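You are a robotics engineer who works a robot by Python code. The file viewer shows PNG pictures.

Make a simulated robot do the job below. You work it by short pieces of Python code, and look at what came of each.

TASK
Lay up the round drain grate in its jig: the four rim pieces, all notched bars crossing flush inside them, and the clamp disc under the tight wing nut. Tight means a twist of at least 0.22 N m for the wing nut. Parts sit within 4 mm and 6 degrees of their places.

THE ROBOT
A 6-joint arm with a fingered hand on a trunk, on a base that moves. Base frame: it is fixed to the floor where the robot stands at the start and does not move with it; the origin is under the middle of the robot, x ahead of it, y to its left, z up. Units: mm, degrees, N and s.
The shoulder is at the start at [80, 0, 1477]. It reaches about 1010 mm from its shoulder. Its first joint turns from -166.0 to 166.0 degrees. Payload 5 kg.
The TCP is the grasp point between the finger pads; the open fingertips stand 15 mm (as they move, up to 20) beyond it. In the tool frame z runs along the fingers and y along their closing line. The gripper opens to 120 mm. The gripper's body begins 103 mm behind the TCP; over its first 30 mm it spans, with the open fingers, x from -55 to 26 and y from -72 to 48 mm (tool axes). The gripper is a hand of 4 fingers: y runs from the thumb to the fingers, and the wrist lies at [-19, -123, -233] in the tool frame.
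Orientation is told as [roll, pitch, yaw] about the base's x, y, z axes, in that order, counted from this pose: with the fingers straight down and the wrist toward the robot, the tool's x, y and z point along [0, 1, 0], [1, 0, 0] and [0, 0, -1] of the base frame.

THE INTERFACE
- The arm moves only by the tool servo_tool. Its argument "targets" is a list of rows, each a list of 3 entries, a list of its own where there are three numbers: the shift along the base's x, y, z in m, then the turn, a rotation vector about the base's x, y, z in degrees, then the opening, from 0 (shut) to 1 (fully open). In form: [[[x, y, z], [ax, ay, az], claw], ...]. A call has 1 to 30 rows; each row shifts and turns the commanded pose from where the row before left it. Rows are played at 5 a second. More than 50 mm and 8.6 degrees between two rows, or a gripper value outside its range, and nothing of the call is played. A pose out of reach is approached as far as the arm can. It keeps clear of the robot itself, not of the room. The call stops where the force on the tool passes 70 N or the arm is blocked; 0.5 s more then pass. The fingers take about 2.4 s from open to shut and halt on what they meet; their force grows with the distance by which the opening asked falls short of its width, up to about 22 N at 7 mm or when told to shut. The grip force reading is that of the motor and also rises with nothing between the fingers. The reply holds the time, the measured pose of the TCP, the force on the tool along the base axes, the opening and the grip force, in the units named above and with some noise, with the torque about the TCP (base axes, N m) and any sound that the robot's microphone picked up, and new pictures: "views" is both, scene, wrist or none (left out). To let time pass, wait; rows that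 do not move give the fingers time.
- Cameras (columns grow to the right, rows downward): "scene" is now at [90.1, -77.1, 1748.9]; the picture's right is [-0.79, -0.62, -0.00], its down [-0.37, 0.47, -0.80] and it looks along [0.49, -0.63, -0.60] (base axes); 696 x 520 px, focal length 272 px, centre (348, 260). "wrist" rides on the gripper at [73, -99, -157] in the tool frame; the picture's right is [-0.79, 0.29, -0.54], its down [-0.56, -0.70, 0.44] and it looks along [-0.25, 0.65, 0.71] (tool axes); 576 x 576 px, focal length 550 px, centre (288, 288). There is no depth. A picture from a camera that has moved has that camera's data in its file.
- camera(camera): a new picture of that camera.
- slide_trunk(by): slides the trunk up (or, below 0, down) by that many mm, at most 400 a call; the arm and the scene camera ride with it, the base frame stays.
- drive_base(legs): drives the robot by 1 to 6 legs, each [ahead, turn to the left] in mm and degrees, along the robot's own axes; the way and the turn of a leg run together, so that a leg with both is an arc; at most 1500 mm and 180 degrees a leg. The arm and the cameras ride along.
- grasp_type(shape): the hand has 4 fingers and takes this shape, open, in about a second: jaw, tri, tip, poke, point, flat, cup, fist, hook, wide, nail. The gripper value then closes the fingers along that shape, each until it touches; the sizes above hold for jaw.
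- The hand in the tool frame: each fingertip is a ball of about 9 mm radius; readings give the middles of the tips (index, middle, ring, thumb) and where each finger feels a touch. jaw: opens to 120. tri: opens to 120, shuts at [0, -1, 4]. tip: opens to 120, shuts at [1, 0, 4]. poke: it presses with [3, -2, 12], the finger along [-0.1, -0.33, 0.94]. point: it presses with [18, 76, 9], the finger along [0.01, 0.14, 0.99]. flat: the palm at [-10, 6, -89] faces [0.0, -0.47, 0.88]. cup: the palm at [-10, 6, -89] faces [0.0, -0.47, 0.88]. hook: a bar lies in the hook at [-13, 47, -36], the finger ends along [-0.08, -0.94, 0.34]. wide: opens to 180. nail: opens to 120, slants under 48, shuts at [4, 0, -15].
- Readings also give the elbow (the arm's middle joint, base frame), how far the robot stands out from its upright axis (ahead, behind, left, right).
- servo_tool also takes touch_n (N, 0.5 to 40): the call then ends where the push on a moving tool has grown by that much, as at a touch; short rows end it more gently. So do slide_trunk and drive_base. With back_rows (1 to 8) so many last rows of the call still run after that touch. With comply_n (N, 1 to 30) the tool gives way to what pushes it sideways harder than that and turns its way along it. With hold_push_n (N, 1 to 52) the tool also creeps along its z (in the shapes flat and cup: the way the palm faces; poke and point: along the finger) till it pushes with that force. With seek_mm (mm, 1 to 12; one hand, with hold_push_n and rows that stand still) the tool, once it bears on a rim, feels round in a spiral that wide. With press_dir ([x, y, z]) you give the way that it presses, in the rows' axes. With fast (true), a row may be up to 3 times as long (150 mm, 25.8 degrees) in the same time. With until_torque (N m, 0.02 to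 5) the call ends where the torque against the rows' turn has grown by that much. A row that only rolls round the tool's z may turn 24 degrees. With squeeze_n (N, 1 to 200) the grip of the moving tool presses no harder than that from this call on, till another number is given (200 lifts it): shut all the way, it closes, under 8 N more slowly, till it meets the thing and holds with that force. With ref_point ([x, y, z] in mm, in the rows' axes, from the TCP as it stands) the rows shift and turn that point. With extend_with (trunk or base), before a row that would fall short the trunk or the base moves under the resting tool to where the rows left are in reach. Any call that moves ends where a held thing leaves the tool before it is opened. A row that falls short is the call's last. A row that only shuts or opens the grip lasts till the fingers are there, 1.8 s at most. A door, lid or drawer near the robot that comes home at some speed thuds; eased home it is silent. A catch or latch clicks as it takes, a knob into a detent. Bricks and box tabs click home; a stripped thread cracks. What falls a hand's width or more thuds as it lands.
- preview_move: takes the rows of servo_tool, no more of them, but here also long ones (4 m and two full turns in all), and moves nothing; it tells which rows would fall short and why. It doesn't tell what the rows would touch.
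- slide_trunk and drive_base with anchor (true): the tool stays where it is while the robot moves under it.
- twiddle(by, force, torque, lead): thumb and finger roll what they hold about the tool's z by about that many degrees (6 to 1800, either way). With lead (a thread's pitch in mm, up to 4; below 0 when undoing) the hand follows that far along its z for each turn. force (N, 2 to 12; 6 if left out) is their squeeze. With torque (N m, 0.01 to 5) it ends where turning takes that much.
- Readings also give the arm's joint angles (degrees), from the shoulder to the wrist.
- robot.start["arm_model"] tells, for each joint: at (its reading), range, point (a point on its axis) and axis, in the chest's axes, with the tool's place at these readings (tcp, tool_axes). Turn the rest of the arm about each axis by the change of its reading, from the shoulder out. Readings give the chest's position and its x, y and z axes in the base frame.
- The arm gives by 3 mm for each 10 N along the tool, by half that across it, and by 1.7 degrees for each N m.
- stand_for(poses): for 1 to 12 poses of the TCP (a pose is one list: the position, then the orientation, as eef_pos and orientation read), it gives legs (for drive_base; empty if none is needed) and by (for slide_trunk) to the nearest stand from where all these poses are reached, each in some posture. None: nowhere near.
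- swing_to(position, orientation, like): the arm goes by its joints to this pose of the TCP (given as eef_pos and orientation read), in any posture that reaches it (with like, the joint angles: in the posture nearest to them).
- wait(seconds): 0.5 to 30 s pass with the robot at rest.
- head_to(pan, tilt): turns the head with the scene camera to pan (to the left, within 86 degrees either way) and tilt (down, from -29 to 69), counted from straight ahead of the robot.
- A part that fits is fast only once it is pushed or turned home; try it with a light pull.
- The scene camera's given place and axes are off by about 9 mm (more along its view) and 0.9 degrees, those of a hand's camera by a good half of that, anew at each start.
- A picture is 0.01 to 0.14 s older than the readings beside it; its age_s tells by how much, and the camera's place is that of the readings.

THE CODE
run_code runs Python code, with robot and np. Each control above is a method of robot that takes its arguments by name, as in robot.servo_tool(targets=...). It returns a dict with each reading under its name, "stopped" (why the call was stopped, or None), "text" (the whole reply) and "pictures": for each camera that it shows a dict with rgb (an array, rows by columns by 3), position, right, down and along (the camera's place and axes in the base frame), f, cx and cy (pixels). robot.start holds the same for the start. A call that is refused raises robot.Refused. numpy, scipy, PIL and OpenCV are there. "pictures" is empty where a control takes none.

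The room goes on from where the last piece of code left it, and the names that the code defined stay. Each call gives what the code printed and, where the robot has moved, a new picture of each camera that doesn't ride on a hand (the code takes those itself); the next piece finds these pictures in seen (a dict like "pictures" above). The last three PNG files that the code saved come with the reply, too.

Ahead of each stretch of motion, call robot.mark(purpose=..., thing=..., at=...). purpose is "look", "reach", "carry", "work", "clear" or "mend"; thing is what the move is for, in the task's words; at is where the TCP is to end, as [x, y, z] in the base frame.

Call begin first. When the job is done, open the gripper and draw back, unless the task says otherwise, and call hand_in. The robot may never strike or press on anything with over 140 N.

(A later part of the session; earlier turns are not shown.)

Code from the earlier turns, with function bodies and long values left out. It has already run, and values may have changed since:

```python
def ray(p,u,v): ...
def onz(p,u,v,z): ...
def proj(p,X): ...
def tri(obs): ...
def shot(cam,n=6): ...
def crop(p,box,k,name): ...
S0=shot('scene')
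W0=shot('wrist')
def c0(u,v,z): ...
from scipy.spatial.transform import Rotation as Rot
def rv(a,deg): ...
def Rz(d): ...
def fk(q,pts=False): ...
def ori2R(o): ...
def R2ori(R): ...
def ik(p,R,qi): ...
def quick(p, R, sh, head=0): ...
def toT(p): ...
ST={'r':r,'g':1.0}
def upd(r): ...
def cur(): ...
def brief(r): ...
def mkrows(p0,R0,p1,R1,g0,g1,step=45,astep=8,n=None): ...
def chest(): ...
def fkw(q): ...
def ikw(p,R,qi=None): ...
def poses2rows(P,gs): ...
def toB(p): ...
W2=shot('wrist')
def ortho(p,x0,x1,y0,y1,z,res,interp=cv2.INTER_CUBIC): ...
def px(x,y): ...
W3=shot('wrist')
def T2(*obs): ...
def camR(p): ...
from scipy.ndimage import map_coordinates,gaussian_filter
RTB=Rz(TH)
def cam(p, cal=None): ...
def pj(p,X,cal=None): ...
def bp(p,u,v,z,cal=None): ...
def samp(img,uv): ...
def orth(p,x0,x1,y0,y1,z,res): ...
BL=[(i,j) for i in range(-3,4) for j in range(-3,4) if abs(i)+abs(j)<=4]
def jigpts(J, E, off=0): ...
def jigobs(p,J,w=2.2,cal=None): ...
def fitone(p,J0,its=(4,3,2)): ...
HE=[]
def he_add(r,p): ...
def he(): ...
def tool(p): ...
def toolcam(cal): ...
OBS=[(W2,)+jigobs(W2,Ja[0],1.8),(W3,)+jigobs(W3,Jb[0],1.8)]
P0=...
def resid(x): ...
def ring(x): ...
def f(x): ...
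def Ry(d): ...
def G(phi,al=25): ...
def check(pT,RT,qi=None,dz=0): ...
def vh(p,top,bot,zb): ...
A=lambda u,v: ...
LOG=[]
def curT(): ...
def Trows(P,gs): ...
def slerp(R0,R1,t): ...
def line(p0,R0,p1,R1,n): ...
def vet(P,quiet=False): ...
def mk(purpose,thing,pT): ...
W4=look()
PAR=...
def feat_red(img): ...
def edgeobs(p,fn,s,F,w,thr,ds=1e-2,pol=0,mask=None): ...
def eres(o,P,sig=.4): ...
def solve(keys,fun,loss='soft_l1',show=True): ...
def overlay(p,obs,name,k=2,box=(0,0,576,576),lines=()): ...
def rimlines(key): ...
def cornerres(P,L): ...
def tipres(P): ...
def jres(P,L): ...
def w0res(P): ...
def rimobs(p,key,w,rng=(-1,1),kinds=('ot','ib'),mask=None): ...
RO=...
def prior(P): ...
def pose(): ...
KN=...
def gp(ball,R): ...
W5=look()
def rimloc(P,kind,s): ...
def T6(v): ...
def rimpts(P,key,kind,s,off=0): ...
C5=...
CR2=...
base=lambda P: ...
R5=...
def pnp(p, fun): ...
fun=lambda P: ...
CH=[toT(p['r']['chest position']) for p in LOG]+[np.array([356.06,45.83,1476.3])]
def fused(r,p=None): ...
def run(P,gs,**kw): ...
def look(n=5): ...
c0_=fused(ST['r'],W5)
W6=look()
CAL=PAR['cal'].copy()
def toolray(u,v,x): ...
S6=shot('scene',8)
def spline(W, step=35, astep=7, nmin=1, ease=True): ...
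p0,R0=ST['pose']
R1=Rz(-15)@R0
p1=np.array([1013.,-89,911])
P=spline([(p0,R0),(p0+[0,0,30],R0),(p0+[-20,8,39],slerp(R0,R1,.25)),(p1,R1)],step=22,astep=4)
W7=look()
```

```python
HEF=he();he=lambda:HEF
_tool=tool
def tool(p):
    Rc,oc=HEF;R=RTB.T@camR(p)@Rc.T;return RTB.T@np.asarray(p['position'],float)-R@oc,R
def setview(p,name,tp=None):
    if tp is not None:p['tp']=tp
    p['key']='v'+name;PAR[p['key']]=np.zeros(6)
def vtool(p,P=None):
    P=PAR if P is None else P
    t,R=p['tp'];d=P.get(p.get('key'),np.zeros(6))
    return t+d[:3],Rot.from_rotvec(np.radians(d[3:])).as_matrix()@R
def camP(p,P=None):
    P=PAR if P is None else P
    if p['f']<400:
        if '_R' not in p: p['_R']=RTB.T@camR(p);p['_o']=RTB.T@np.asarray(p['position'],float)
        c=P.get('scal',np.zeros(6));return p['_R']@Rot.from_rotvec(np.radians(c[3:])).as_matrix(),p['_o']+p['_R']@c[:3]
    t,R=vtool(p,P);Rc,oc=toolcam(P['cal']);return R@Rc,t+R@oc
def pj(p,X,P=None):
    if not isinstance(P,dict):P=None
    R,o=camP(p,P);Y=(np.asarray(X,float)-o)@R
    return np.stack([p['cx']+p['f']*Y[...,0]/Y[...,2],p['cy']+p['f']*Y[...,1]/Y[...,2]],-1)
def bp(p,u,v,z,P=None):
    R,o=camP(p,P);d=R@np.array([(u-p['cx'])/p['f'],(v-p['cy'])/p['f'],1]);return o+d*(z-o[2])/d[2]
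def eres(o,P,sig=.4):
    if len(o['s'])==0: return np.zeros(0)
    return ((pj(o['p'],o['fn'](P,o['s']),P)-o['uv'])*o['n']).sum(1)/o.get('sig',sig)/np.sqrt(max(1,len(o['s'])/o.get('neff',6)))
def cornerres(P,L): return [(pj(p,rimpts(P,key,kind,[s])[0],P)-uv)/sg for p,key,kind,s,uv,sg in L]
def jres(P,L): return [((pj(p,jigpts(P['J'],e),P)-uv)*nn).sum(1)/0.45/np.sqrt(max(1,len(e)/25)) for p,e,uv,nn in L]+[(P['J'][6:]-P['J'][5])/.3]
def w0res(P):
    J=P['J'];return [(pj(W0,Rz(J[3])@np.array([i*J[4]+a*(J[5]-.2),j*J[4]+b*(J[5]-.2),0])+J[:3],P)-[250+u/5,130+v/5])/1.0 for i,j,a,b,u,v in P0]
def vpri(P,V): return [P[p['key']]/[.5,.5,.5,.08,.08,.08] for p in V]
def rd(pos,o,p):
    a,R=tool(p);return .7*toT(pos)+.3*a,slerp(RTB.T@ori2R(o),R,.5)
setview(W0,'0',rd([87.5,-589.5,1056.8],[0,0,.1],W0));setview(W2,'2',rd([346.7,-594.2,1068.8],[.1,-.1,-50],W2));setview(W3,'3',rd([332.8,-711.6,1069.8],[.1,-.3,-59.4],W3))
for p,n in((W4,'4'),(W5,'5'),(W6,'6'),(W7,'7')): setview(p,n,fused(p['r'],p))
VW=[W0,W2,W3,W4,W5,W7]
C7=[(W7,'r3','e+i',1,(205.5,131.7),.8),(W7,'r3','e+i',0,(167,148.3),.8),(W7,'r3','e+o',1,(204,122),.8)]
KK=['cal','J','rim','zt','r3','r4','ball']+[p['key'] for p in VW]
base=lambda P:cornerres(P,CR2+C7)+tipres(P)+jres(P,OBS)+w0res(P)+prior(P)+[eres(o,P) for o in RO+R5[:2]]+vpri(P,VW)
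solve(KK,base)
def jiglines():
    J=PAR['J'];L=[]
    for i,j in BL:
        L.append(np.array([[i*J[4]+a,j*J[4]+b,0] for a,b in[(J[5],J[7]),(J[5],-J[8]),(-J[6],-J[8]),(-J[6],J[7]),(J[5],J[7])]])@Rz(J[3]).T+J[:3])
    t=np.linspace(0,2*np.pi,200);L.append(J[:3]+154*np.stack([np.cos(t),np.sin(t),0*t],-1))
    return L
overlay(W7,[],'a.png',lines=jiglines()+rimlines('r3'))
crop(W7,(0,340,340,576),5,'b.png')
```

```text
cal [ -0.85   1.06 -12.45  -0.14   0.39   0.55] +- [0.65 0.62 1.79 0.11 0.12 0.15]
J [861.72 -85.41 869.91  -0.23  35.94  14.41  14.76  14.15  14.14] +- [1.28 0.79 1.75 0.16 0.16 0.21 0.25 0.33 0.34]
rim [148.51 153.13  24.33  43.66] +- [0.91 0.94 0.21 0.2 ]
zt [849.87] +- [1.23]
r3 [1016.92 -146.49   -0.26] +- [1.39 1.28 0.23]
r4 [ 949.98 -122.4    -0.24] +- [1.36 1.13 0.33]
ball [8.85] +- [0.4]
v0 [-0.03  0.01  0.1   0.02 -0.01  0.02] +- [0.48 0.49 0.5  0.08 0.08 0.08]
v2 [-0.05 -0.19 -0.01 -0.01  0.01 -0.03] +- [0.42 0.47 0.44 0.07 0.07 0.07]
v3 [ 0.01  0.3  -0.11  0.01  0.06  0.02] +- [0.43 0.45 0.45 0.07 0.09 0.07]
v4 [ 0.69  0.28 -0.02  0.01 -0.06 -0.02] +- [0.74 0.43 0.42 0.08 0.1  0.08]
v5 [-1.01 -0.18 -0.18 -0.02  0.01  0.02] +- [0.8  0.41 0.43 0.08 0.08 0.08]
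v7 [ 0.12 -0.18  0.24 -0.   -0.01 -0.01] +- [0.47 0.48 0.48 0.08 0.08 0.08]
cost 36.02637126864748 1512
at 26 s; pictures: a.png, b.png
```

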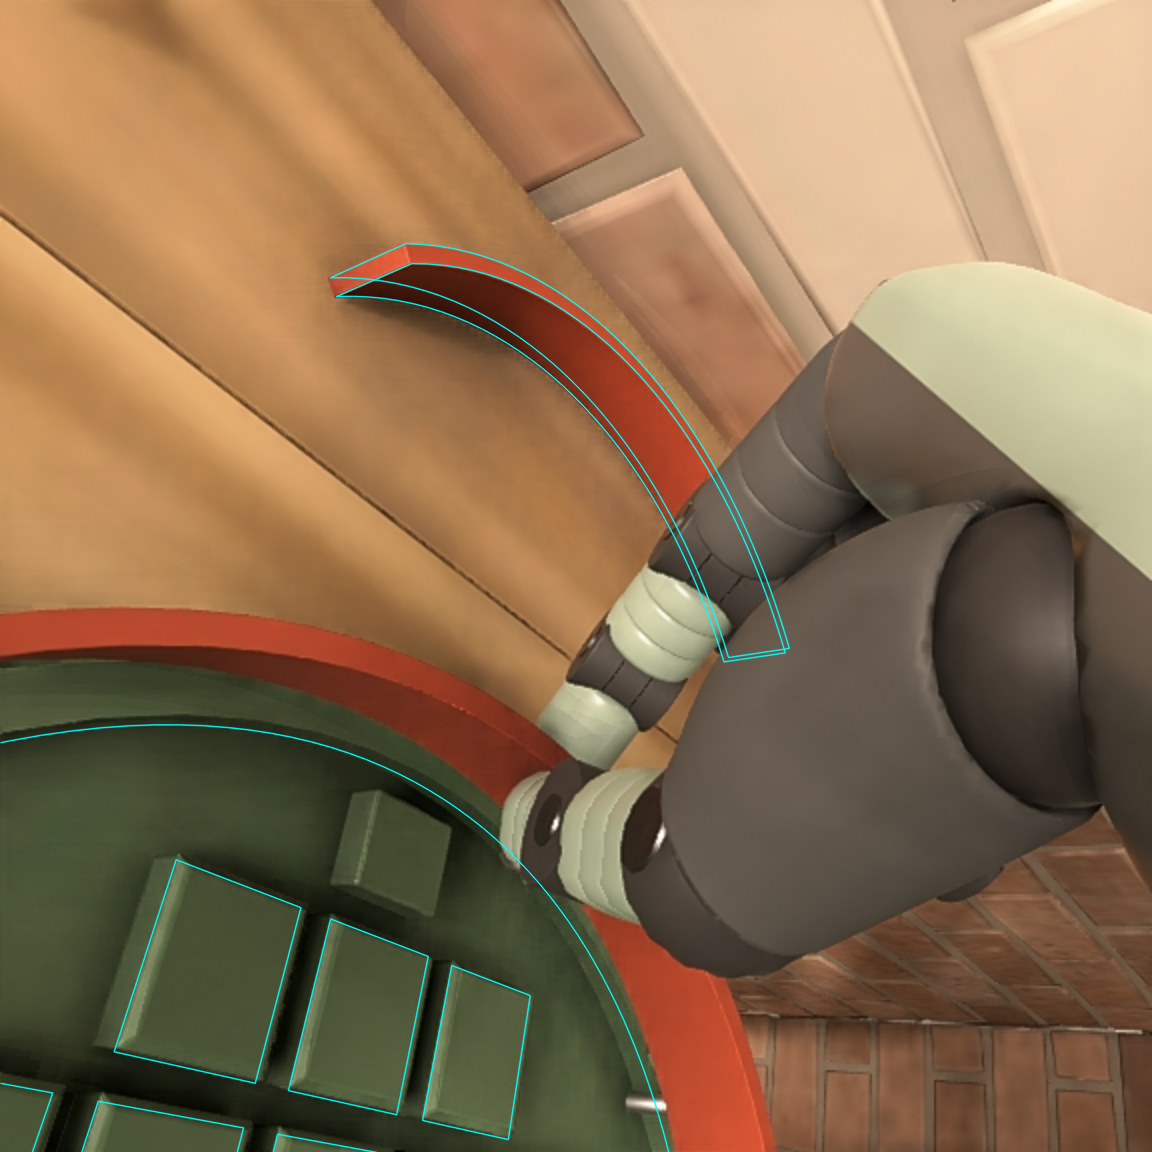

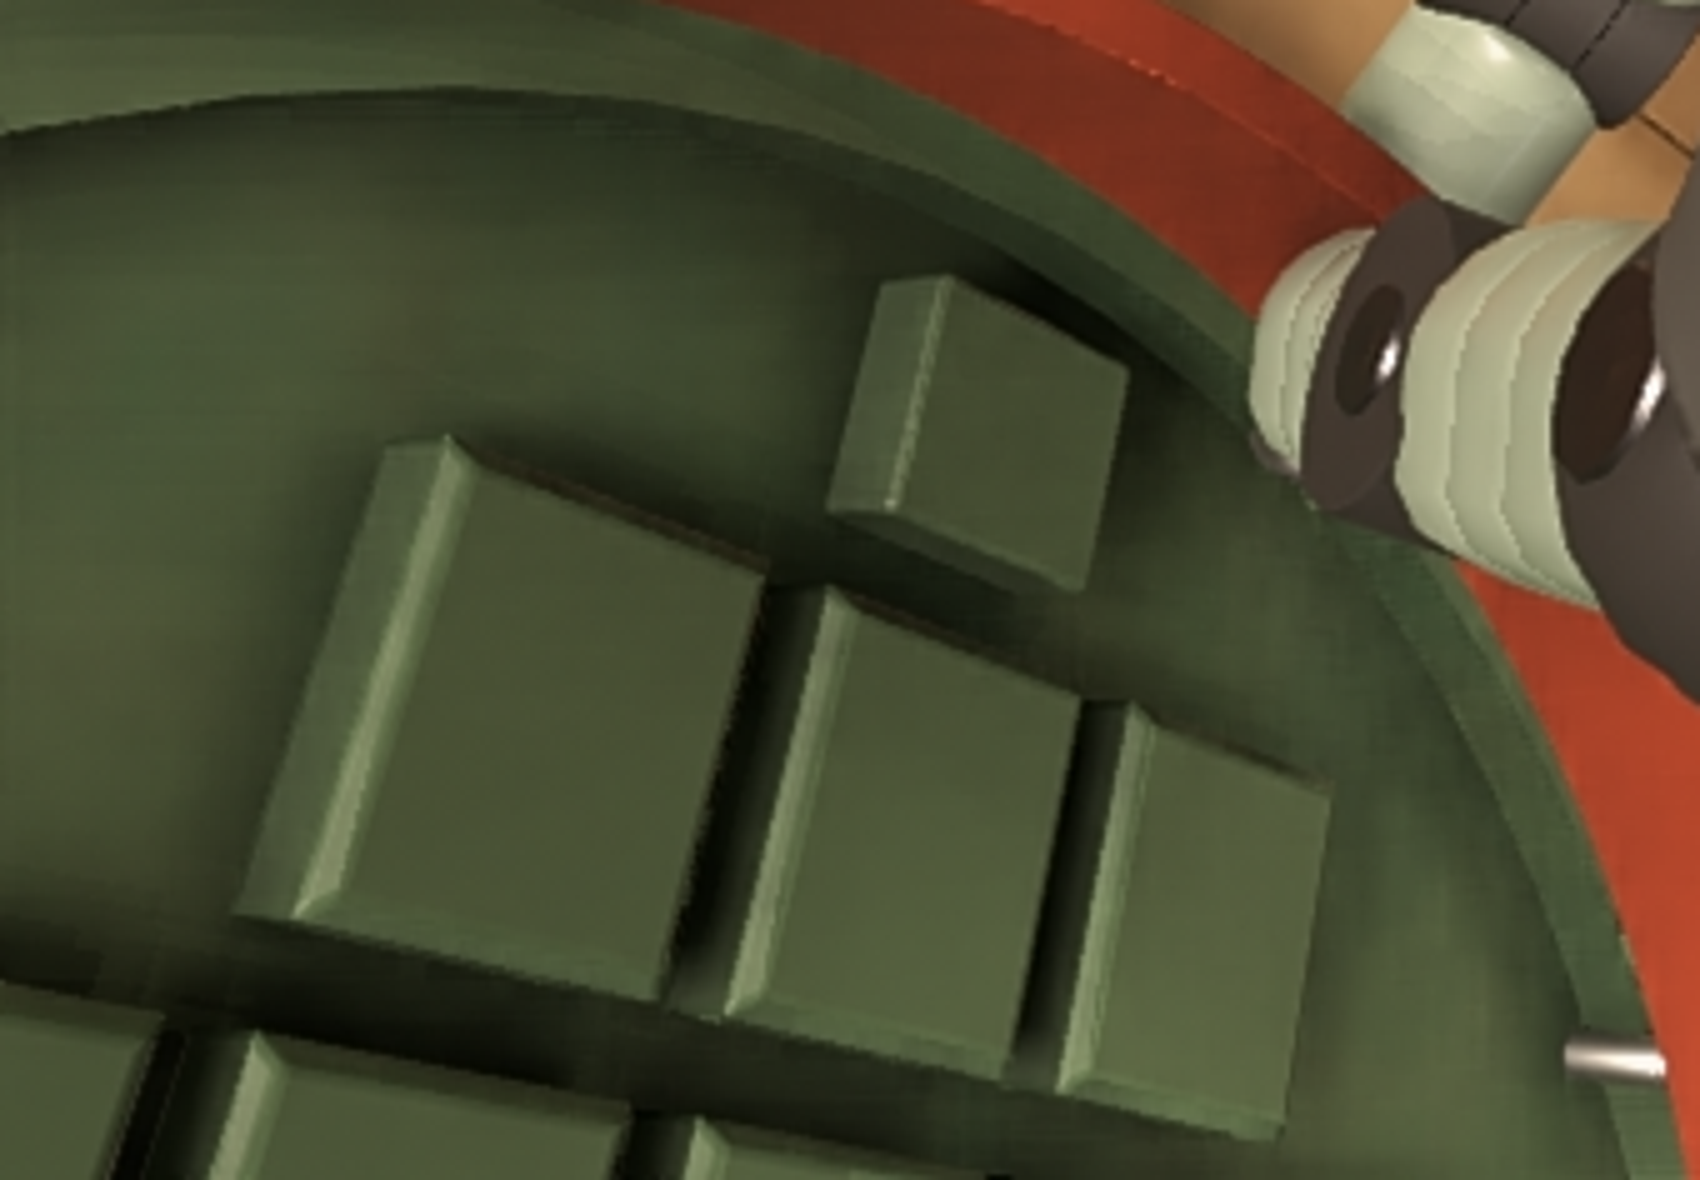

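```python
B=lambda u,v:np.array([u/5,340+v/5])
PAR['blk']=np.array([15,1.5,6,2.]) # half size, chamfer depth, height, chamfer width
PAR['sb']=np.array([130,148,11.5,0.]);PAR['pin']=np.array([151.,11.])
K7=[(3,1,1,1,1,448,435),(3,1,-1,1,1,295,918),(3,1,-1,-1,1,665,1003),(3,1,1,-1,1,768,572),(3,1,1,1,2,388,448),(3,1,-1,1,2,237,912),(3,0,1,1,1,830,588),(3,0,-1,1,1,722,1020),(3,0,-1,-1,1,1005,1083),(3,0,1,-1,1,1082,697),(3,-1,1,1,1,1132,703),(3,-1,-1,1,1,1060,1093),(3,-1,-1,-1,1,1280,1142),(3,-1,1,-1,1,1331,785),(2,1,1,-1,1,165,1015),(2,0,1,1,1,257,1032),(2,0,1,-1,1,632,1105),(2,-1,1,1,1,697,1118),(3,1,1,1,0,476,465),(3,1,-1,1,0,340,890),(3,0,1,1,0,858,612),(3,0,-1,1,0,762,992)]
def JT(P,L): J=P['J'];return np.asarray(L,float)@Rz(J[3]).T+J[:3]
def k7res(P):
    J=P['J'];h,zc,H,c=P['blk'];o=[]
    for i,j,a,b,l,u,v in K7:
        hh=h-c if l==0 else h
        o.append((pj(W7,JT(P,[i*J[4]+a*hh,j*J[4]+b*hh,[0,-zc,-H][l]]),P)-B(u,v))/1.)
    x0,x1,w,dz=P['sb']
    for X,uv in[((x1,w,dz),(948,277)),((x1,-w,dz),(1128,372)),((x0,-w,dz),(1083,590)),((x0,w,dz),(893,505)),((x1,w,-H),(880,285)),((x0,w,-H),(830,510))]: o.append((pj(W7,JT(P,X),P)-B(*uv))/1.)
    Rp=P['pin'][0]/2**.5
    o.append((pj(W7,JT(P,[Rp,-Rp,-H]),P)-B(1575,1055))/1.5)
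    o.append((pj(W3,JT(P,[Rp,Rp,-H]),P)-A(170,660))/1.);o.append((pj(W3,JT(P,[Rp,Rp,-H+P['pin'][1]]),P)-A(187,590))/1.)
    return o+[[(J[4]-36)/.1]]
base2=lambda P:base(P)+k7res(P)
solve(KK+['blk','sb','pin'],base2)
print(np.round(k7res(PAR)[:-1],1).tolist())
for u,v in[(0,133),(200,104),(450,87),(700,112)]: print(np.linalg.norm(bp(W7,*B(u,v),PAR['J'][2])[:2]-PAR['J'][:2]),end=' ')
for u,v in[(1020,262),(1150,345),(1250,430),(1450,710),(1570,990)]: print(np.linalg.norm(bp(W7,*B(u,v),PAR['J'][2]-PAR['blk'][2])[:2]-PAR['J'][:2]),end=' ')
```

```text
cal [ -0.94   0.92 -13.4   -0.16   0.41   0.65] +- [0.6  0.59 1.75 0.1  0.1  0.14]
J [861.68 -85.81 870.14  -0.39  35.99  14.37  14.88  14.48  13.82] +- [1.06 0.77 1.15 0.15 0.06 0.25 0.27 0.33 0.33]
rim [149.11 153.77  24.47  43.79] +- [0.87 0.91 0.21 0.19]
zt [849.1] +- [1.24]
r3 [1017.66 -146.95   -0.43] +- [1.41 1.18 0.22]
r4 [ 950.35 -122.67   -0.57] +- [1.39 1.03 0.31]
ball [8.87] +- [0.38]
v0 [-0.07  0.05  0.09  0.02 -0.01  0.03] +- [0.48 0.48 0.48 0.08 0.08 0.08]
v2 [ 0.06 -0.18  0.01 -0.01 -0.   -0.05] +- [0.41 0.42 0.44 0.07 0.07 0.08]
v3 [ 0.13 -0.   -0.11 -0.    0.09  0.02] +- [0.41 0.39 0.45 0.07 0.09 0.07]
v4 [ 1.58 -0.01 -0.03  0.   -0.04 -0.02] +- [0.74 0.39 0.43 0.07 0.09 0.08]
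v5 [-0.49 -0.27 -0.28 -0.01  0.    0.02] +- [0.65 0.42 0.45 0.07 0.08 0.08]
v7 [-0.28  0.53  0.35  0.01 -0.03 -0.01] +- [0.47 0.54 0.49 0.08 0.08 0.07]
blk [14.9   1.5   7.36  1.77] +- [0.11 0.37 0.49 0.2 ]
sb [129.64 148.05  11.54  -0.13] +- [0.35 0.39 0.26 0.43]
pin [152.25  12.24] +- [0.83 1.46]
cost 422.91326244626407 1575
[[-0.2, 0.1], [-0.7, -0.1], [-1.9, -0.5], [0.2, -2.2], [0.8, -1.8], [-0.5, 0.1], [-0.4, -0.8], [-0.1, -0.9], [-0.6, -0.6], [-0.3, -2.8], [-0.9, -0.4], [-1.2, -0.3], [-0.7, 0.1], [0.1, -0.9], [93.0, 17.2], [88.1, 16.4], [70.5, 12.9], [68.1, 12.3], [-0.3, 0.8], [0.1, 0.7], [-1.0, 0.4], [-0.1, 0.4], [-0.1, 0.2], [-0.1, -0.0], [0.2, -0.3], [0.0, 0.4], [0.6, -0.1], [-0.7, -0.2], [0.2, -0.0], [-1.5, 0.7], [-0.1, -0.0]]
155.85497682064073 155.62529747908061 155.80584519472785 155.68743075548088 155.47035746264672 155.8835928587365 156.23876193929803 155.28376788032716 154.57525540215224
at 26 s; pictures: none, as the robot has not moved
```

```python
K7[14:18]=[(2,2,1,-1,1,165,1015),(2,1,1,1,1,257,1032),(2,1,1,-1,1,632,1105),(2,0,1,1,1,697,1118)]
solve(KK+['blk','sb','pin'],base2)
print(np.round(k7res(PAR)[:-1],1).tolist())
# held piece: W5 first (ends visible), then W7
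hp=lambda P:cornerres(P,C5)+[eres(o,P) for o in R5[2:]]
solve(['h'],hp);t,R=vtool(W5);print('apex in tool',R.T@(PAR['h'][:3]-t))
h5=PAR['h'].copy();Rh,th_=T6(h5);gl=Rh.T@(t+R@np.array([3,1.5,1.5])-th_);print('grip point in piece',gl)
t7,R7=vtool(W7);g7=t7+R7@np.array([1.7,1.3,2.8])
PAR['h']=np.r_[g7+[0,2,5],0,3,-8]
pts={'ot':[(0,613),(140,608),(280,622),(400,657),(520,715),(745,1040),(770,1130)],'ib':[(250,675),(330,697),(420,745),(495,800),(600,935),(650,1050),(672,1140)],'it':[(0,657),(100,648),(250,653),(370,678)]}
ss=np.linspace(-1,1,800)
def near(P,p,key,pts,sg=1):
    return [np.array([np.linalg.norm(pj(p,rimpts(P,key,k,ss),P)-np.array(q)/2,axis=1).min() for q in v])/sg for k,v in pts.items()]
def gres(P):
    Rh,th_=T6(P['h']);return [(Rh.T@(g7-th_)-gl)/[1,1,1.5]]
def curveres(P,p,key,pts,sg=1):
    o=[]
    for k,v in pts.items():
        uv=pj(p,rimpts(P,key,k,ss),P);d=np.gradient(uv,axis=0);d/=np.linalg.norm(d,axis=1)[:,None]
        for q in v:
            q=np.array(q)/2;i=np.linalg.norm(uv-q,axis=1).argmin();o.append(((q-uv[i])[0]*d[i,1]-(q-uv[i])[1]*d[i,0])/sg)
    return [np.array(o)]
solve(['h'],lambda P:curveres(P,W7,'h',pts)+gres(P))
for w in(3,2):
    H7=rimobs(W7,'h',w,(.1,.85),('ot',))+rimobs(W7,'h',w,(.1,.55),('ib',))+rimobs(W7,'h',w,(-.85,-.58))
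    solve(['h'],lambda P:[eres(o,P) for o in H7]+gres(P))
print(gres(PAR))
overlay(W7,H7,'a.png',lines=rimlines('h'))
S7=shot('scene',8);overlay(S7,[],'b.png',k=12,box=(320,225,430,300),lines=rimlines('h')[:1])
```

```text
cal [ -1.1    1.04 -13.06  -0.14   0.45   0.67] +- [0.6  0.59 1.72 0.1  0.1  0.14]
J [861.82 -85.75 870.16  -0.4   35.98  14.34  14.9   14.42  13.87] +- [1.03 0.76 1.11 0.15 0.06 0.25 0.27 0.31 0.31]
rim [148.9  153.54  24.43  43.79] +- [0.86 0.89 0.21 0.19]
zt [849.22] +- [1.19]
r3 [1017.77 -146.95   -0.41] +- [1.35 1.16 0.21]
r4 [ 950.51 -122.65   -0.55] +- [1.33 1.02 0.3 ]
ball [8.88] +- [0.38]
v0 [-0.07  0.04  0.07  0.02 -0.01  0.03] +- [0.48 0.48 0.48 0.08 0.07 0.08]
v2 [ 0.02 -0.15  0.   -0.01  0.01 -0.04] +- [0.41 0.41 0.44 0.07 0.07 0.07]
v3 [ 0.12  0.08 -0.06  0.    0.12  0.03] +- [0.41 0.39 0.44 0.07 0.1  0.07]
v4 [ 1.44 -0.01 -0.    0.   -0.04 -0.02] +- [0.72 0.38 0.42 0.07 0.09 0.08]
v5 [-0.52 -0.31 -0.21 -0.01  0.    0.02] +- [0.65 0.42 0.43 0.08 0.08 0.08]
v7 [-0.19  0.38  0.2   0.   -0.06 -0.01] +- [0.44 0.48 0.43 0.08 0.1  0.07]
blk [14.79  1.22  7.33  1.73] +- [0.07 0.38 0.5  0.22]
sb [129.66 148.02  11.51  -0.12] +- [0.34 0.39 0.25 0.45]
pin [152.19  12.13] +- [0.82 1.46]
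cost 49.571409499672626 1575
[[0.2, 0.5], [-0.1, 0.1], [-1.6, -0.3], [0.3, -1.9], [0.7, -1.4], [-0.5, 0.2], [0.1, -0.3], [0.7, -0.6], [-0.1, -0.4], [0.1, -2.4], [-0.2, 0.2], [-0.4, 0.0], [-0.1, 0.3], [0.5, -0.4], [-0.1, 0.1], [0.1, 0.3], [-0.3, 0.0], [0.7, 0.1], [-0.5, 1.2], [-0.0, 0.9], [-1.1, 0.8], [-0.0, 0.7], [-0.1, 0.2], [-0.1, -0.0], [0.2, -0.3], [0.0, 0.3], [0.5, -0.1], [-0.7, -0.1], [0.4, 0.2], [-1.6, 0.6], [-0.2, -0.1]]
h [1105.27 -120.41  874.46    0.68    4.81   14.11] +- [0.22 0.27 0.31 0.09 0.16 0.07]
cost 33.30472309441049 362
apex in tool [ 3.07  1.53 -2.96]
grip point in piece [-0.15 -1.93 -4.01]
h [1013.    -85.48  910.99   -1.93   -7.33   -9.56] +- [0.87 1.   1.16 0.47 0.78 0.51]
cost 4.23425374628685 21
h [1013.12  -85.53  911.61   -1.3    -5.57   -9.46] +- [0.69 0.99 0.89 0.22 0.35 0.46]
cost 9.565412858733044 243
h [1013.05  -85.53  911.68   -1.31   -5.62   -9.49] +- [0.72 0.99 0.92 0.21 0.36 0.47]
cost 9.685541515960853 243
[array([ 0.92, -0.01, -0.52])]
at 26 s; pictures: a.png, b.png
```

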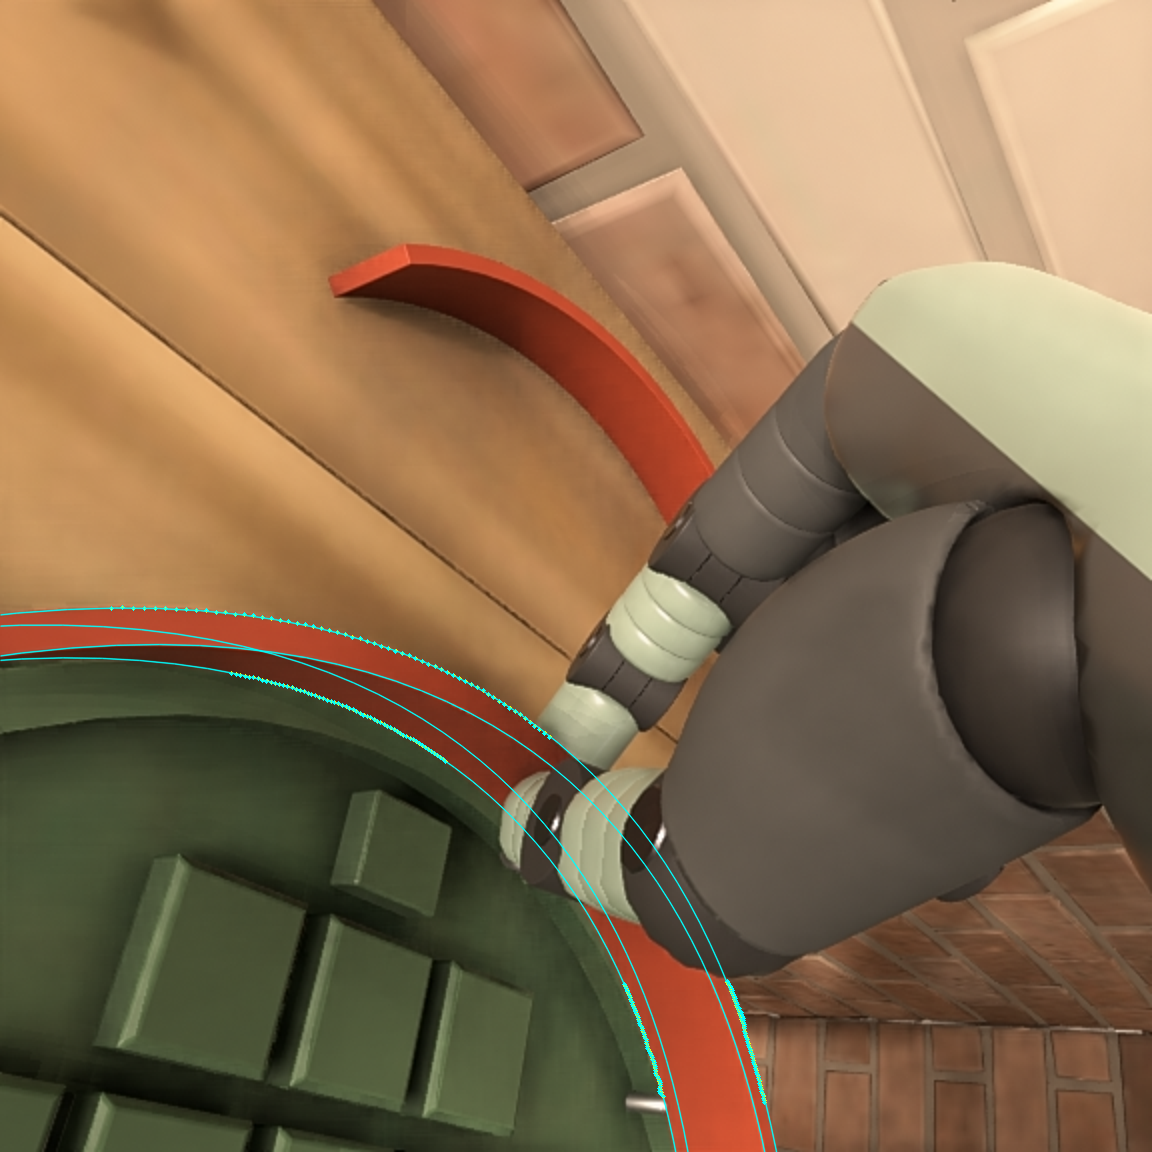

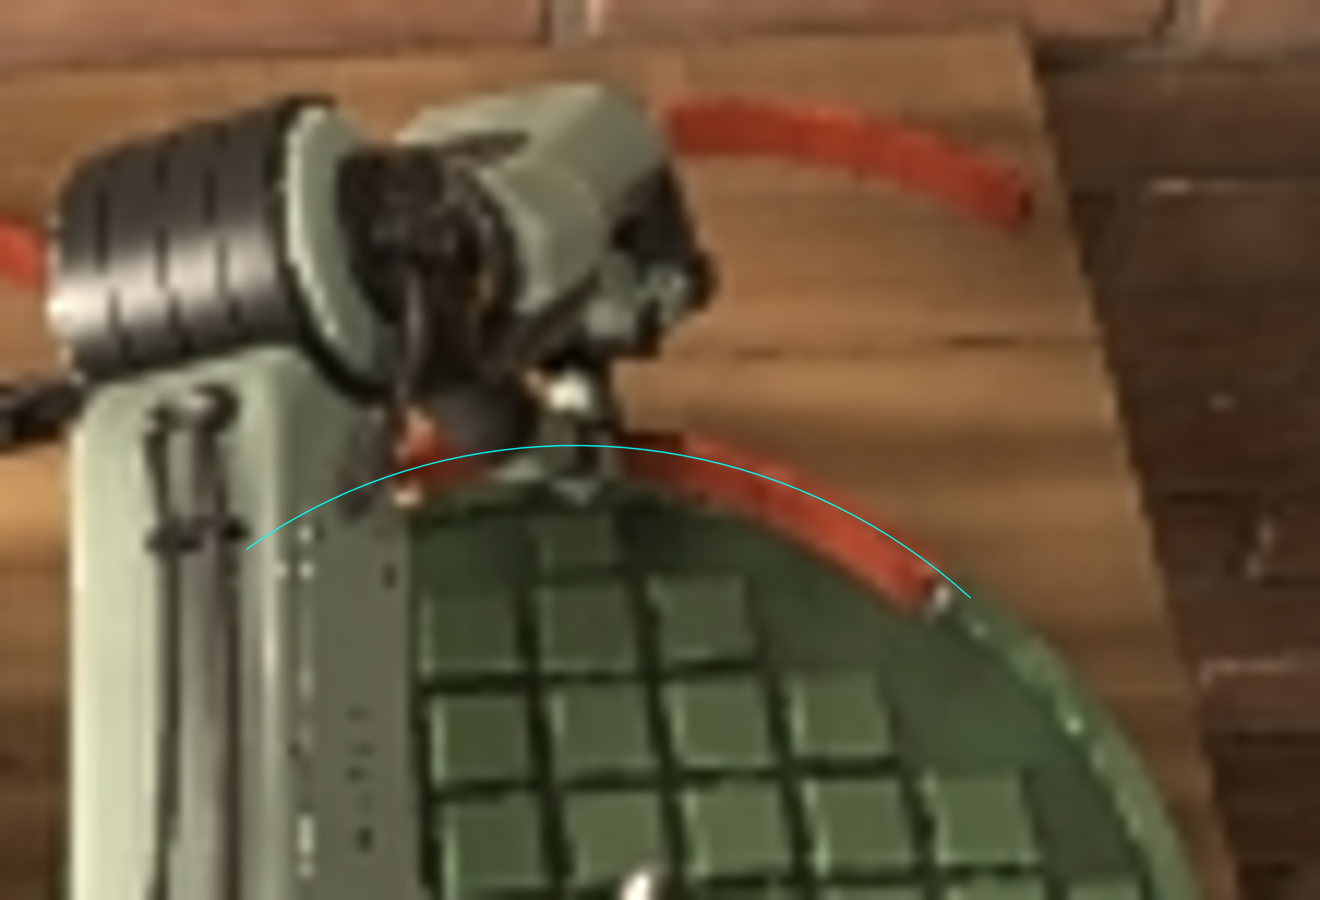

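```python
def toolfor(p,h,target):
    t,R=vtool(p);Rh,th_=T6(h);Rt,tt=T6(target)
    D=Rt@Rh.T
    return tt+D@(t-th_),D@R
def rimtarget(ang,dz=0,Rm=152.1):
    J=PAR['J'];a=J[3]+ang
    return np.r_[J[:2]+Rm*np.array([np.cos(np.radians(a)),np.sin(np.radians(a))]),J[2]-PAR['blk'][2]+PAR['rim'][2]+dz,0,0,a]
def calscene(S,init=None):
    pass
p1,R1=toolfor(W7,PAR['h'],rimtarget(0,14))
P=spline([vtool(W7),(p1,R1)],step=6,astep=4);vet(P)
mk('carry','rim piece',p1)
r=run(P,[0]*(len(P)-1))
W8=look();setview(W8,'8');crop(W8,(0,0,576,576),2,'a.png')
S8=shot('scene',8);crop(S8,(320,225,430,300),12,'b.png')
```

```text
vet: joint margin 45 fan 215 ikerr 0.0
t 27.2 T [1014.3  -91.   899.8] oriT [-24.1   5.7  -5.9] F_T [-0.5 -0.  -2. ] M [-0.01 -0.    0.  ] gap 6.4 ff 13.1 q [0.9, 15.4, 0.0, 87.2, -20.8, -70.2, -7.0] stop None
   pose [1014.12  -90.81  899.77] err [ 0.46 -1.74 -0.06] [-0.08  0.03  0.18] tips [2.0, 11.2, 4.2] [1.5, -7.8, 2.3] ['touch: [[2.5, 3.5, 3.7], -, -, [0.9, 0.0, 1.8]]']
at 27 s; pictures: scene, a.png, b.png
```

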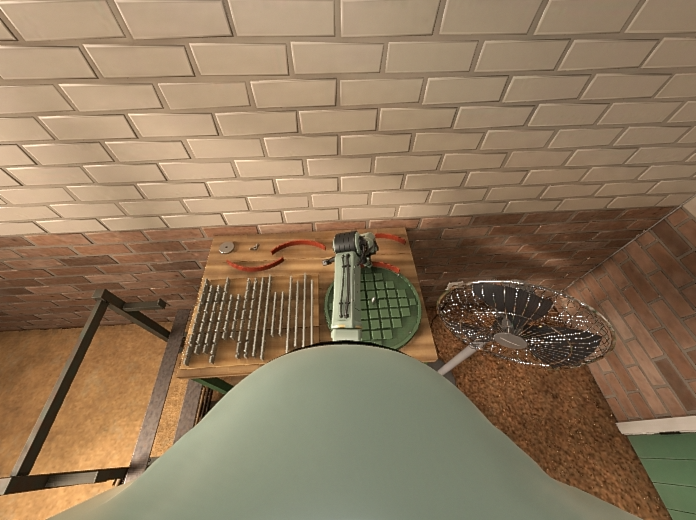

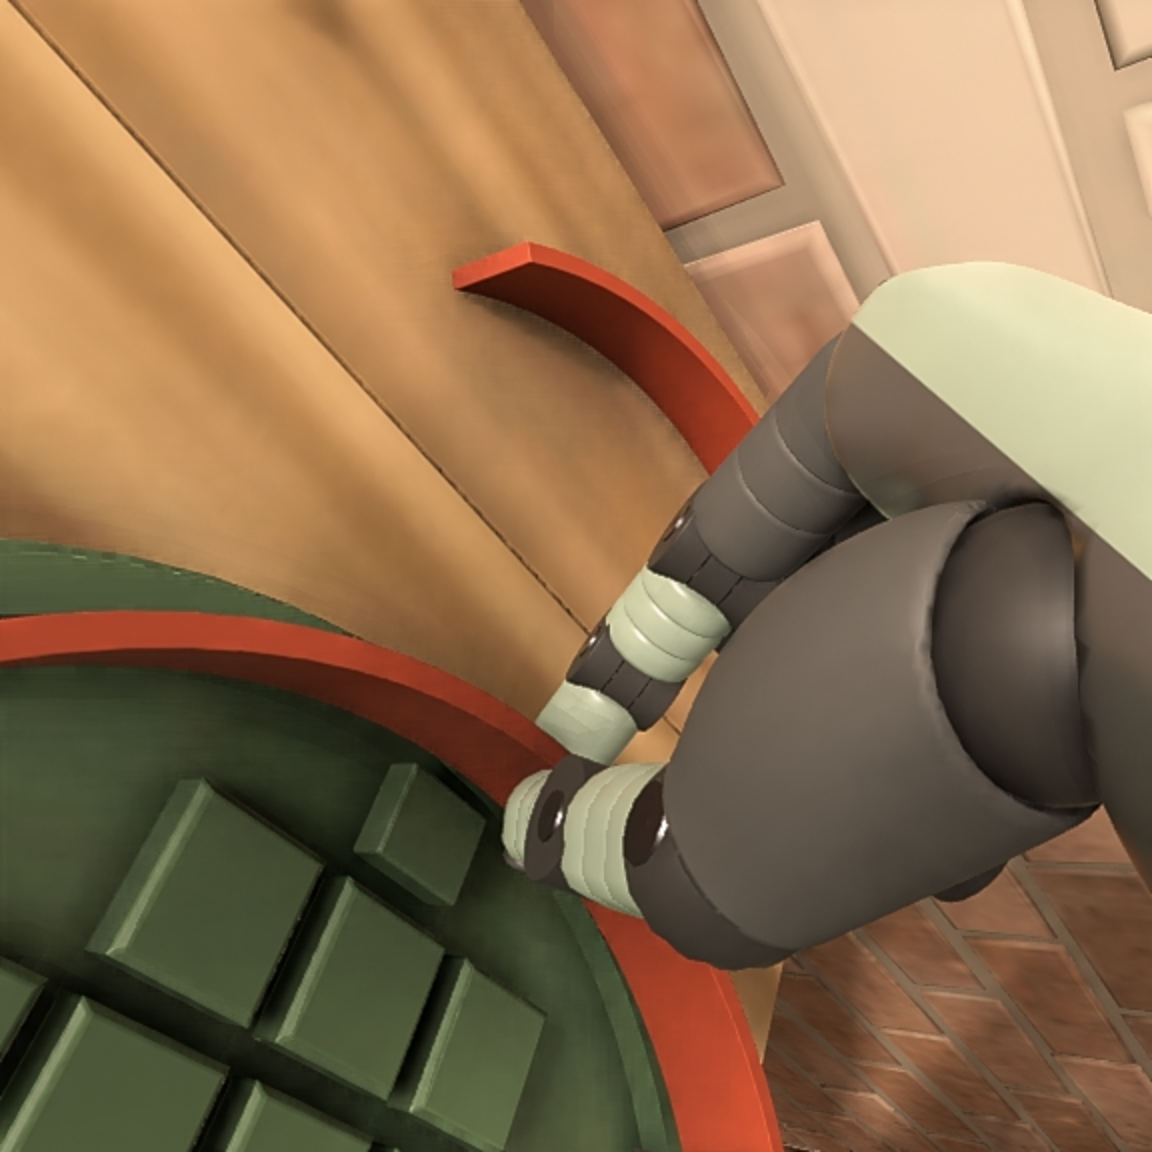

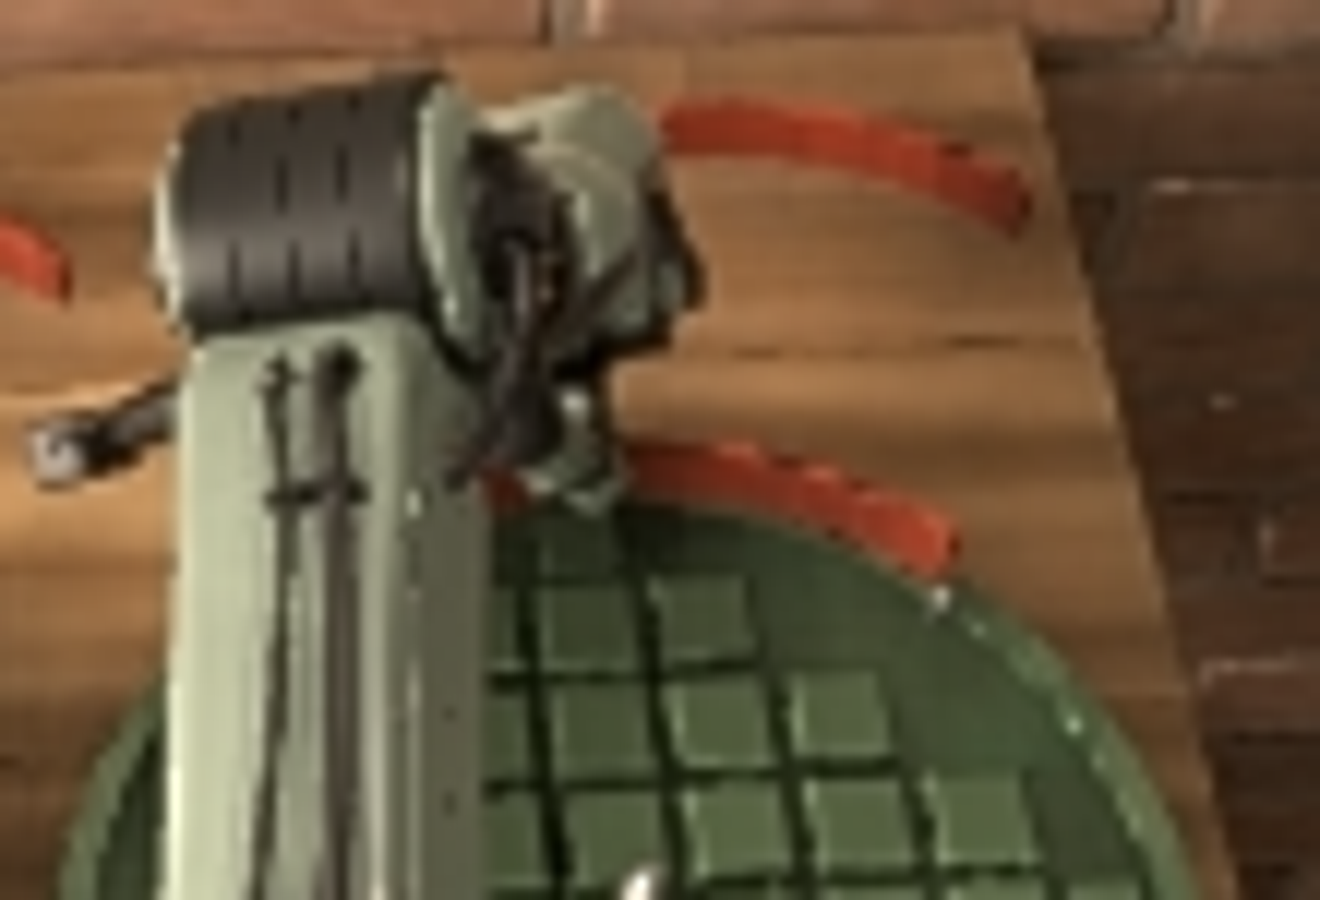

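```python
EA=np.array([(i,j,a,b,s) for (i,j) in BL for (a,b) in[(1,0),(-1,0),(0,1),(0,-1)] for s in(-10,-5,0,5,10)],float)
def jedge(P,e,off=0,z=None,ds=0):
    J=P['J'];h,zc,H,c=P['blk'];i,j,a,b,s=e.T;s=s+ds;hh=h+off
    return JT(P,np.stack([i*J[4]+a*hh+np.abs(b)*s,j*J[4]+b*hh+np.abs(a)*s,0*i-(zc if z is None else z)],-1))
def isgreen(c): return (c[...,1]>c[...,0]*1.03)&(c[...,1]>c[...,2]*1.2)&(c[...,1]<150)
def jobs(p,w,mask=None):
    img=p['rgb'].astype(float);R,o=camP(p);c=PAR['blk'][3]
    X=jedge(PAR,EA);nrm=np.c_[EA[:,2:4],0*EA[:,0]]@Rz(PAR['J'][3]).T
    v=o-X;v/=np.linalg.norm(v,axis=1)[:,None];facing=(v*nrm).sum(1)/np.maximum(v[:,2],.05)
    uv=pj(p,X);t=pj(p,jedge(PAR,EA,ds=1))-uv;t/=np.linalg.norm(t,axis=1)[:,None];n=np.stack([-t[:,1],t[:,0]],-1)
    n*=np.sign(((pj(p,jedge(PAR,EA,1))-uv)*n).sum(1))[:,None]
    ok=(uv>6).all(1)&(uv<570).all(1)&(((X-o)@R)[:,2]>50)&(v[:,2]>.35)
    offs=np.arange(-w-2,w+2.01,.2)
    L=np.log(img[...,1:2]+8)
    pr=np.mean([samp(L,uv[:,None]+n[:,None]*offs[None,:,None]+k*t[:,None])[...,0] for k in(-2,-1,0,1,2)],0)
    g=-np.gradient(gaussian_filter(pr,(0,2.5),mode='nearest'),.2,axis=1);g[:,:10]=0;g[:,-10:]=0
    k=g.argmax(1);i=np.arange(len(k));q=uv+n*offs[k][:,None]
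    ok&=(k>10)&(k<len(offs)-11)&(g[i,k]>.07)
    ok&=isgreen(samp(img,pj(p,jedge(PAR,EA,-4,0))))&isgreen(samp(img,q-2*n))
    co=samp(img,q+2.5*n);ok&=(co[:,1]>co[:,0]*.93)
    if mask is not None: ok&=samp(mask[...,None].astype(float),q)[:,0]>.99
    out=[]
    for sel,sg in((ok&(facing>-.1),.45),(ok&(facing<=-.1),1.2)):
        out.append(dict(p=p,fn=lambda P,e:jedge(P,e),s=EA[sel],uv=q[sel],n=n[sel],sig=sg,neff=20))
    return out
def regview(p,ws=(5,2.5),extra=lambda P:[],mask=None):
    for w in ws:
        O=jobs(p,w,mask);r=solve([p['key']],lambda P:[eres(o,P) for o in O]+vpri(P,[p])+extra(P),show=False)
    p['jo']=O
    res=[((pj(p,o['fn'](PAR,o['s']))-o['uv'])*o['n']).sum(1) for o in O]
    print('reg',PAR[p['key']],[(len(x),round(float(np.mean(x)),2),round(float(np.std(x)),2)) for x in res if len(x)])
    return O
O7=regview(W7);O8=regview(W8)
def heldfit(p,prev,gl,gt,rngs,ws=(5,2)):
    t0,R0=vtool(prev);t,R=vtool(p);Rh,th_=T6(PAR['h']);D=R@R0.T
    Rn=D@Rh;yaw=np.degrees(np.arctan2(Rn[1,0],Rn[0,0]));rr=Rot.from_matrix(Rz(-yaw)@Rn).as_rotvec(degrees=True)
    PAR['h']=np.r_[t+D@(th_-t0),rr[:2],yaw+rr[2]];g=t+R@gt
    def gres(P):
        Rh,th_=T6(P['h']);return [(Rh.T@(g-th_)-gl)/[1,1,1.5]]
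    for w in ws:
        H=sum([rimobs(p,'h',w,a,k) for a,k in rngs],[]);solve(['h'],lambda P:[eres(o,P) for o in H]+gres(P),show=w==ws[-1])
    return H
RN=[((.1,.85),('ot',)),((.1,.5),('ib',)),((-.85,-.58),('ot','ib'))]
H8=heldfit(W8,W7,gl,np.array([1.7,1.3,2.8]),RN);print('target',rimtarget(0,14))
overlay(W8,O8+H8,'a.png',k=3,box=(0,280,420,576))
PAR['scal']=np.zeros(6)
def pinpt(ang,z=12):
    a=np.radians(ang);return JT(PAR,[152.2*np.cos(a),152.2*np.sin(a),z-PAR['blk'][2]])
sh=np.array([320+940/12,225+597/12])-pj(S8,pinpt(-45,11));print('shift',sh)
S8c=dict(S8);S8c['cx']+=sh[0];S8c['cy']+=sh[1]
overlay(S8c,[],'b.png',k=20,box=(360,250,420,300),lines=rimlines('h')+jiglines())
```

```text
reg [-0.08  0.88  0.86  0.05  0.    0.05] [(40, -0.28, 0.42), (31, 0.54, 1.28)]
reg [-0.37  1.06  0.04  0.02  0.01 -0.01] [(31, -0.0, 0.17), (41, -0.05, 1.1)]
h [1013.78  -87.5   902.11   -0.15    1.16   -0.02] +- [0.68 0.99 1.08 0.2  0.4  0.49]
cost 15.385948357658954 243
target [1013.92  -86.82  901.26    0.      0.     -0.4 ]
shift [-3.16 -2.17]
at 27 s; pictures: a.png, b.png
```

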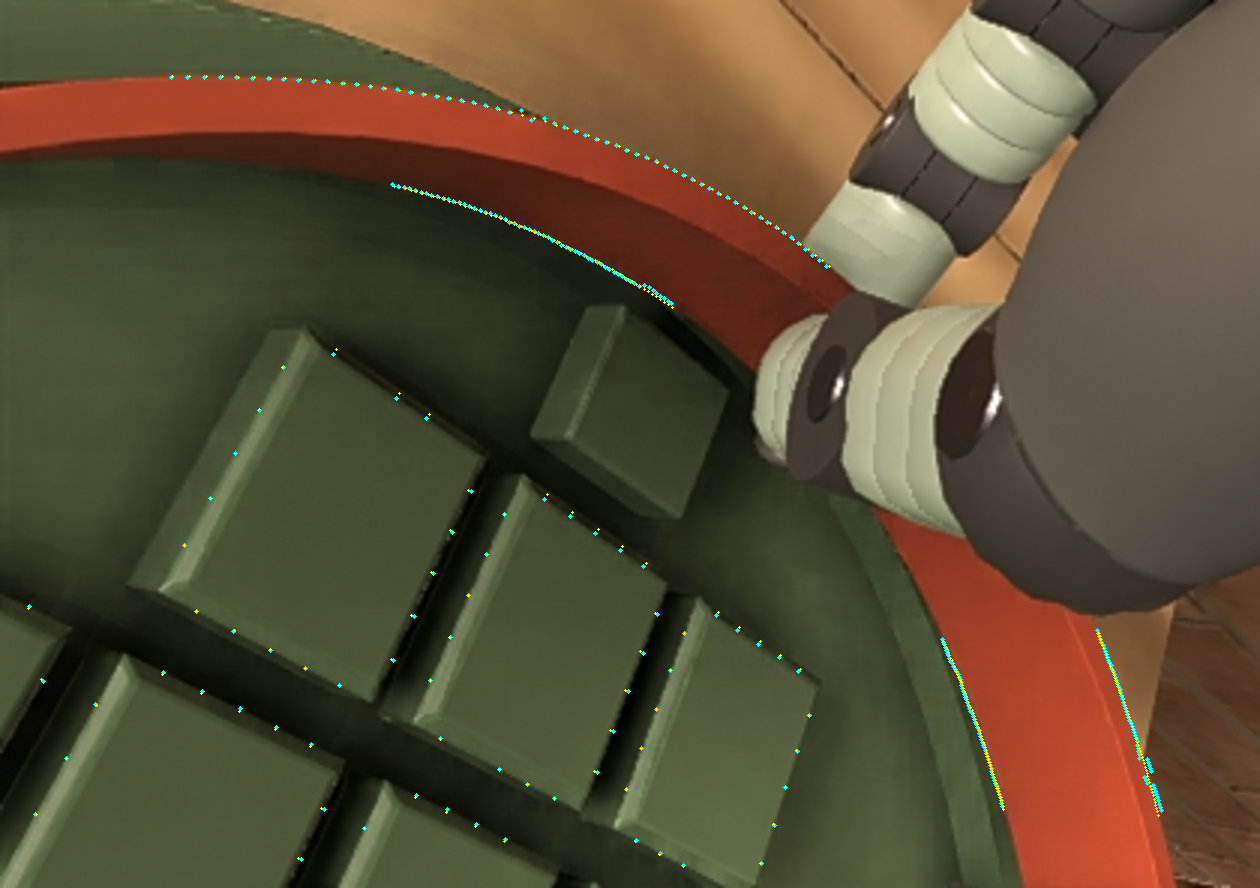

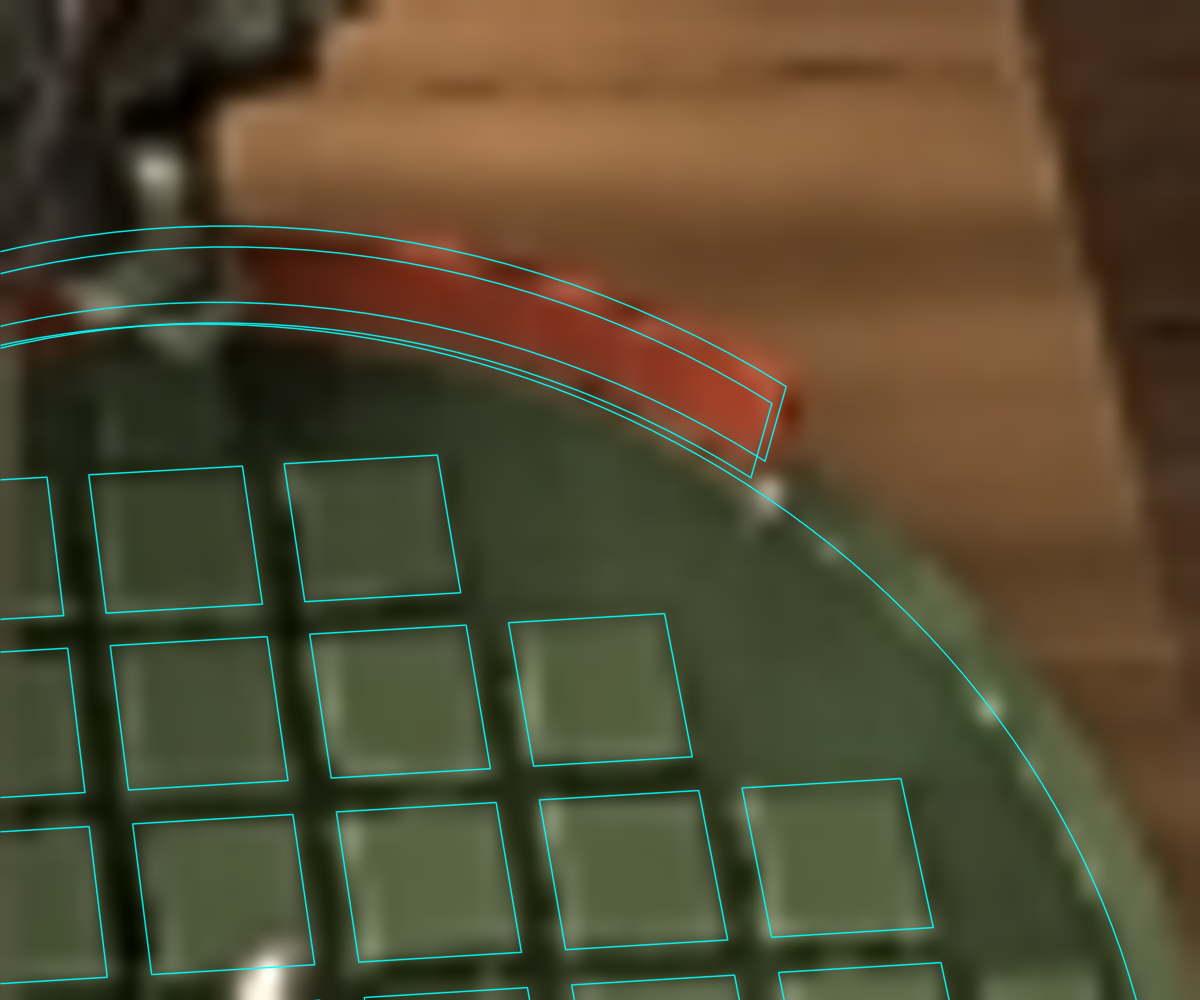

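```python
p0,R0=vtool(W8);p1,R1=toolfor(W8,PAR['h'],rimtarget(0,-2)+[0,.5,0,0,0,0])
mk('carry','rim piece',p1)
pm=np.r_[p1[:2],p0[2]-2]
P=[(p0,R0),(pm,R1)]+line(pm,R1,p1,R1,5)
r=run(P,[0]*(len(P)-1),touch_n=5)
W9=look();setview(W9,'9');O9=regview(W9)
H9=heldfit(W9,W8,gl,np.array([1.7,1.3,2.8]),RN);print('target',rimtarget(0,0))
overlay(W9,O9+H9,'a.png',k=3,box=(0,240,420,576))
```

```text
t 28.6 T [1014.   -89.4  895.5] oriT [-24.1   4.5  -6.4] F_T [-0.1 -0.2 -0.9] M [-0.01 -0.04  0.01] gap 6.4 ff 14.3 q [0.6, 14.9, 0.0, 87.0, -21.5, -68.8, -5.5] stop stopped in row 4: the force on the tool changed by as much as was asked; the commanded pose now lies on the row's line, as far along as the tool got
   pose [1014.36  -89.08  895.77] err [ 0.44 -0.51 12.81] [-0.22  0.04 -0.12] tips [2.0, 11.2, 4.2] [1.5, -7.8, 2.3] ['touch: [[1.8, 3.3, 4.4], -, -, [1.0, 0.4, 2.1]]', "stopped in row 4: the force on the tool changed by as much as was asked; the commanded pose now lies on the row's line, as far along as the tool got"]
reg [0.15 1.01 0.53 0.   0.01 0.01] [(30, -0.02, 0.19), (42, -0.04, 1.18)]
h [1016.56  -85.83  895.7    -0.16    1.87    1.14] +- [0.62 1.01 0.98 0.19 0.39 0.49]
cost 7.909296449374976 241
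target [1013.92  -86.82  887.26    0.      0.     -0.4 ]
at 29 s; pictures: scene, a.png
```

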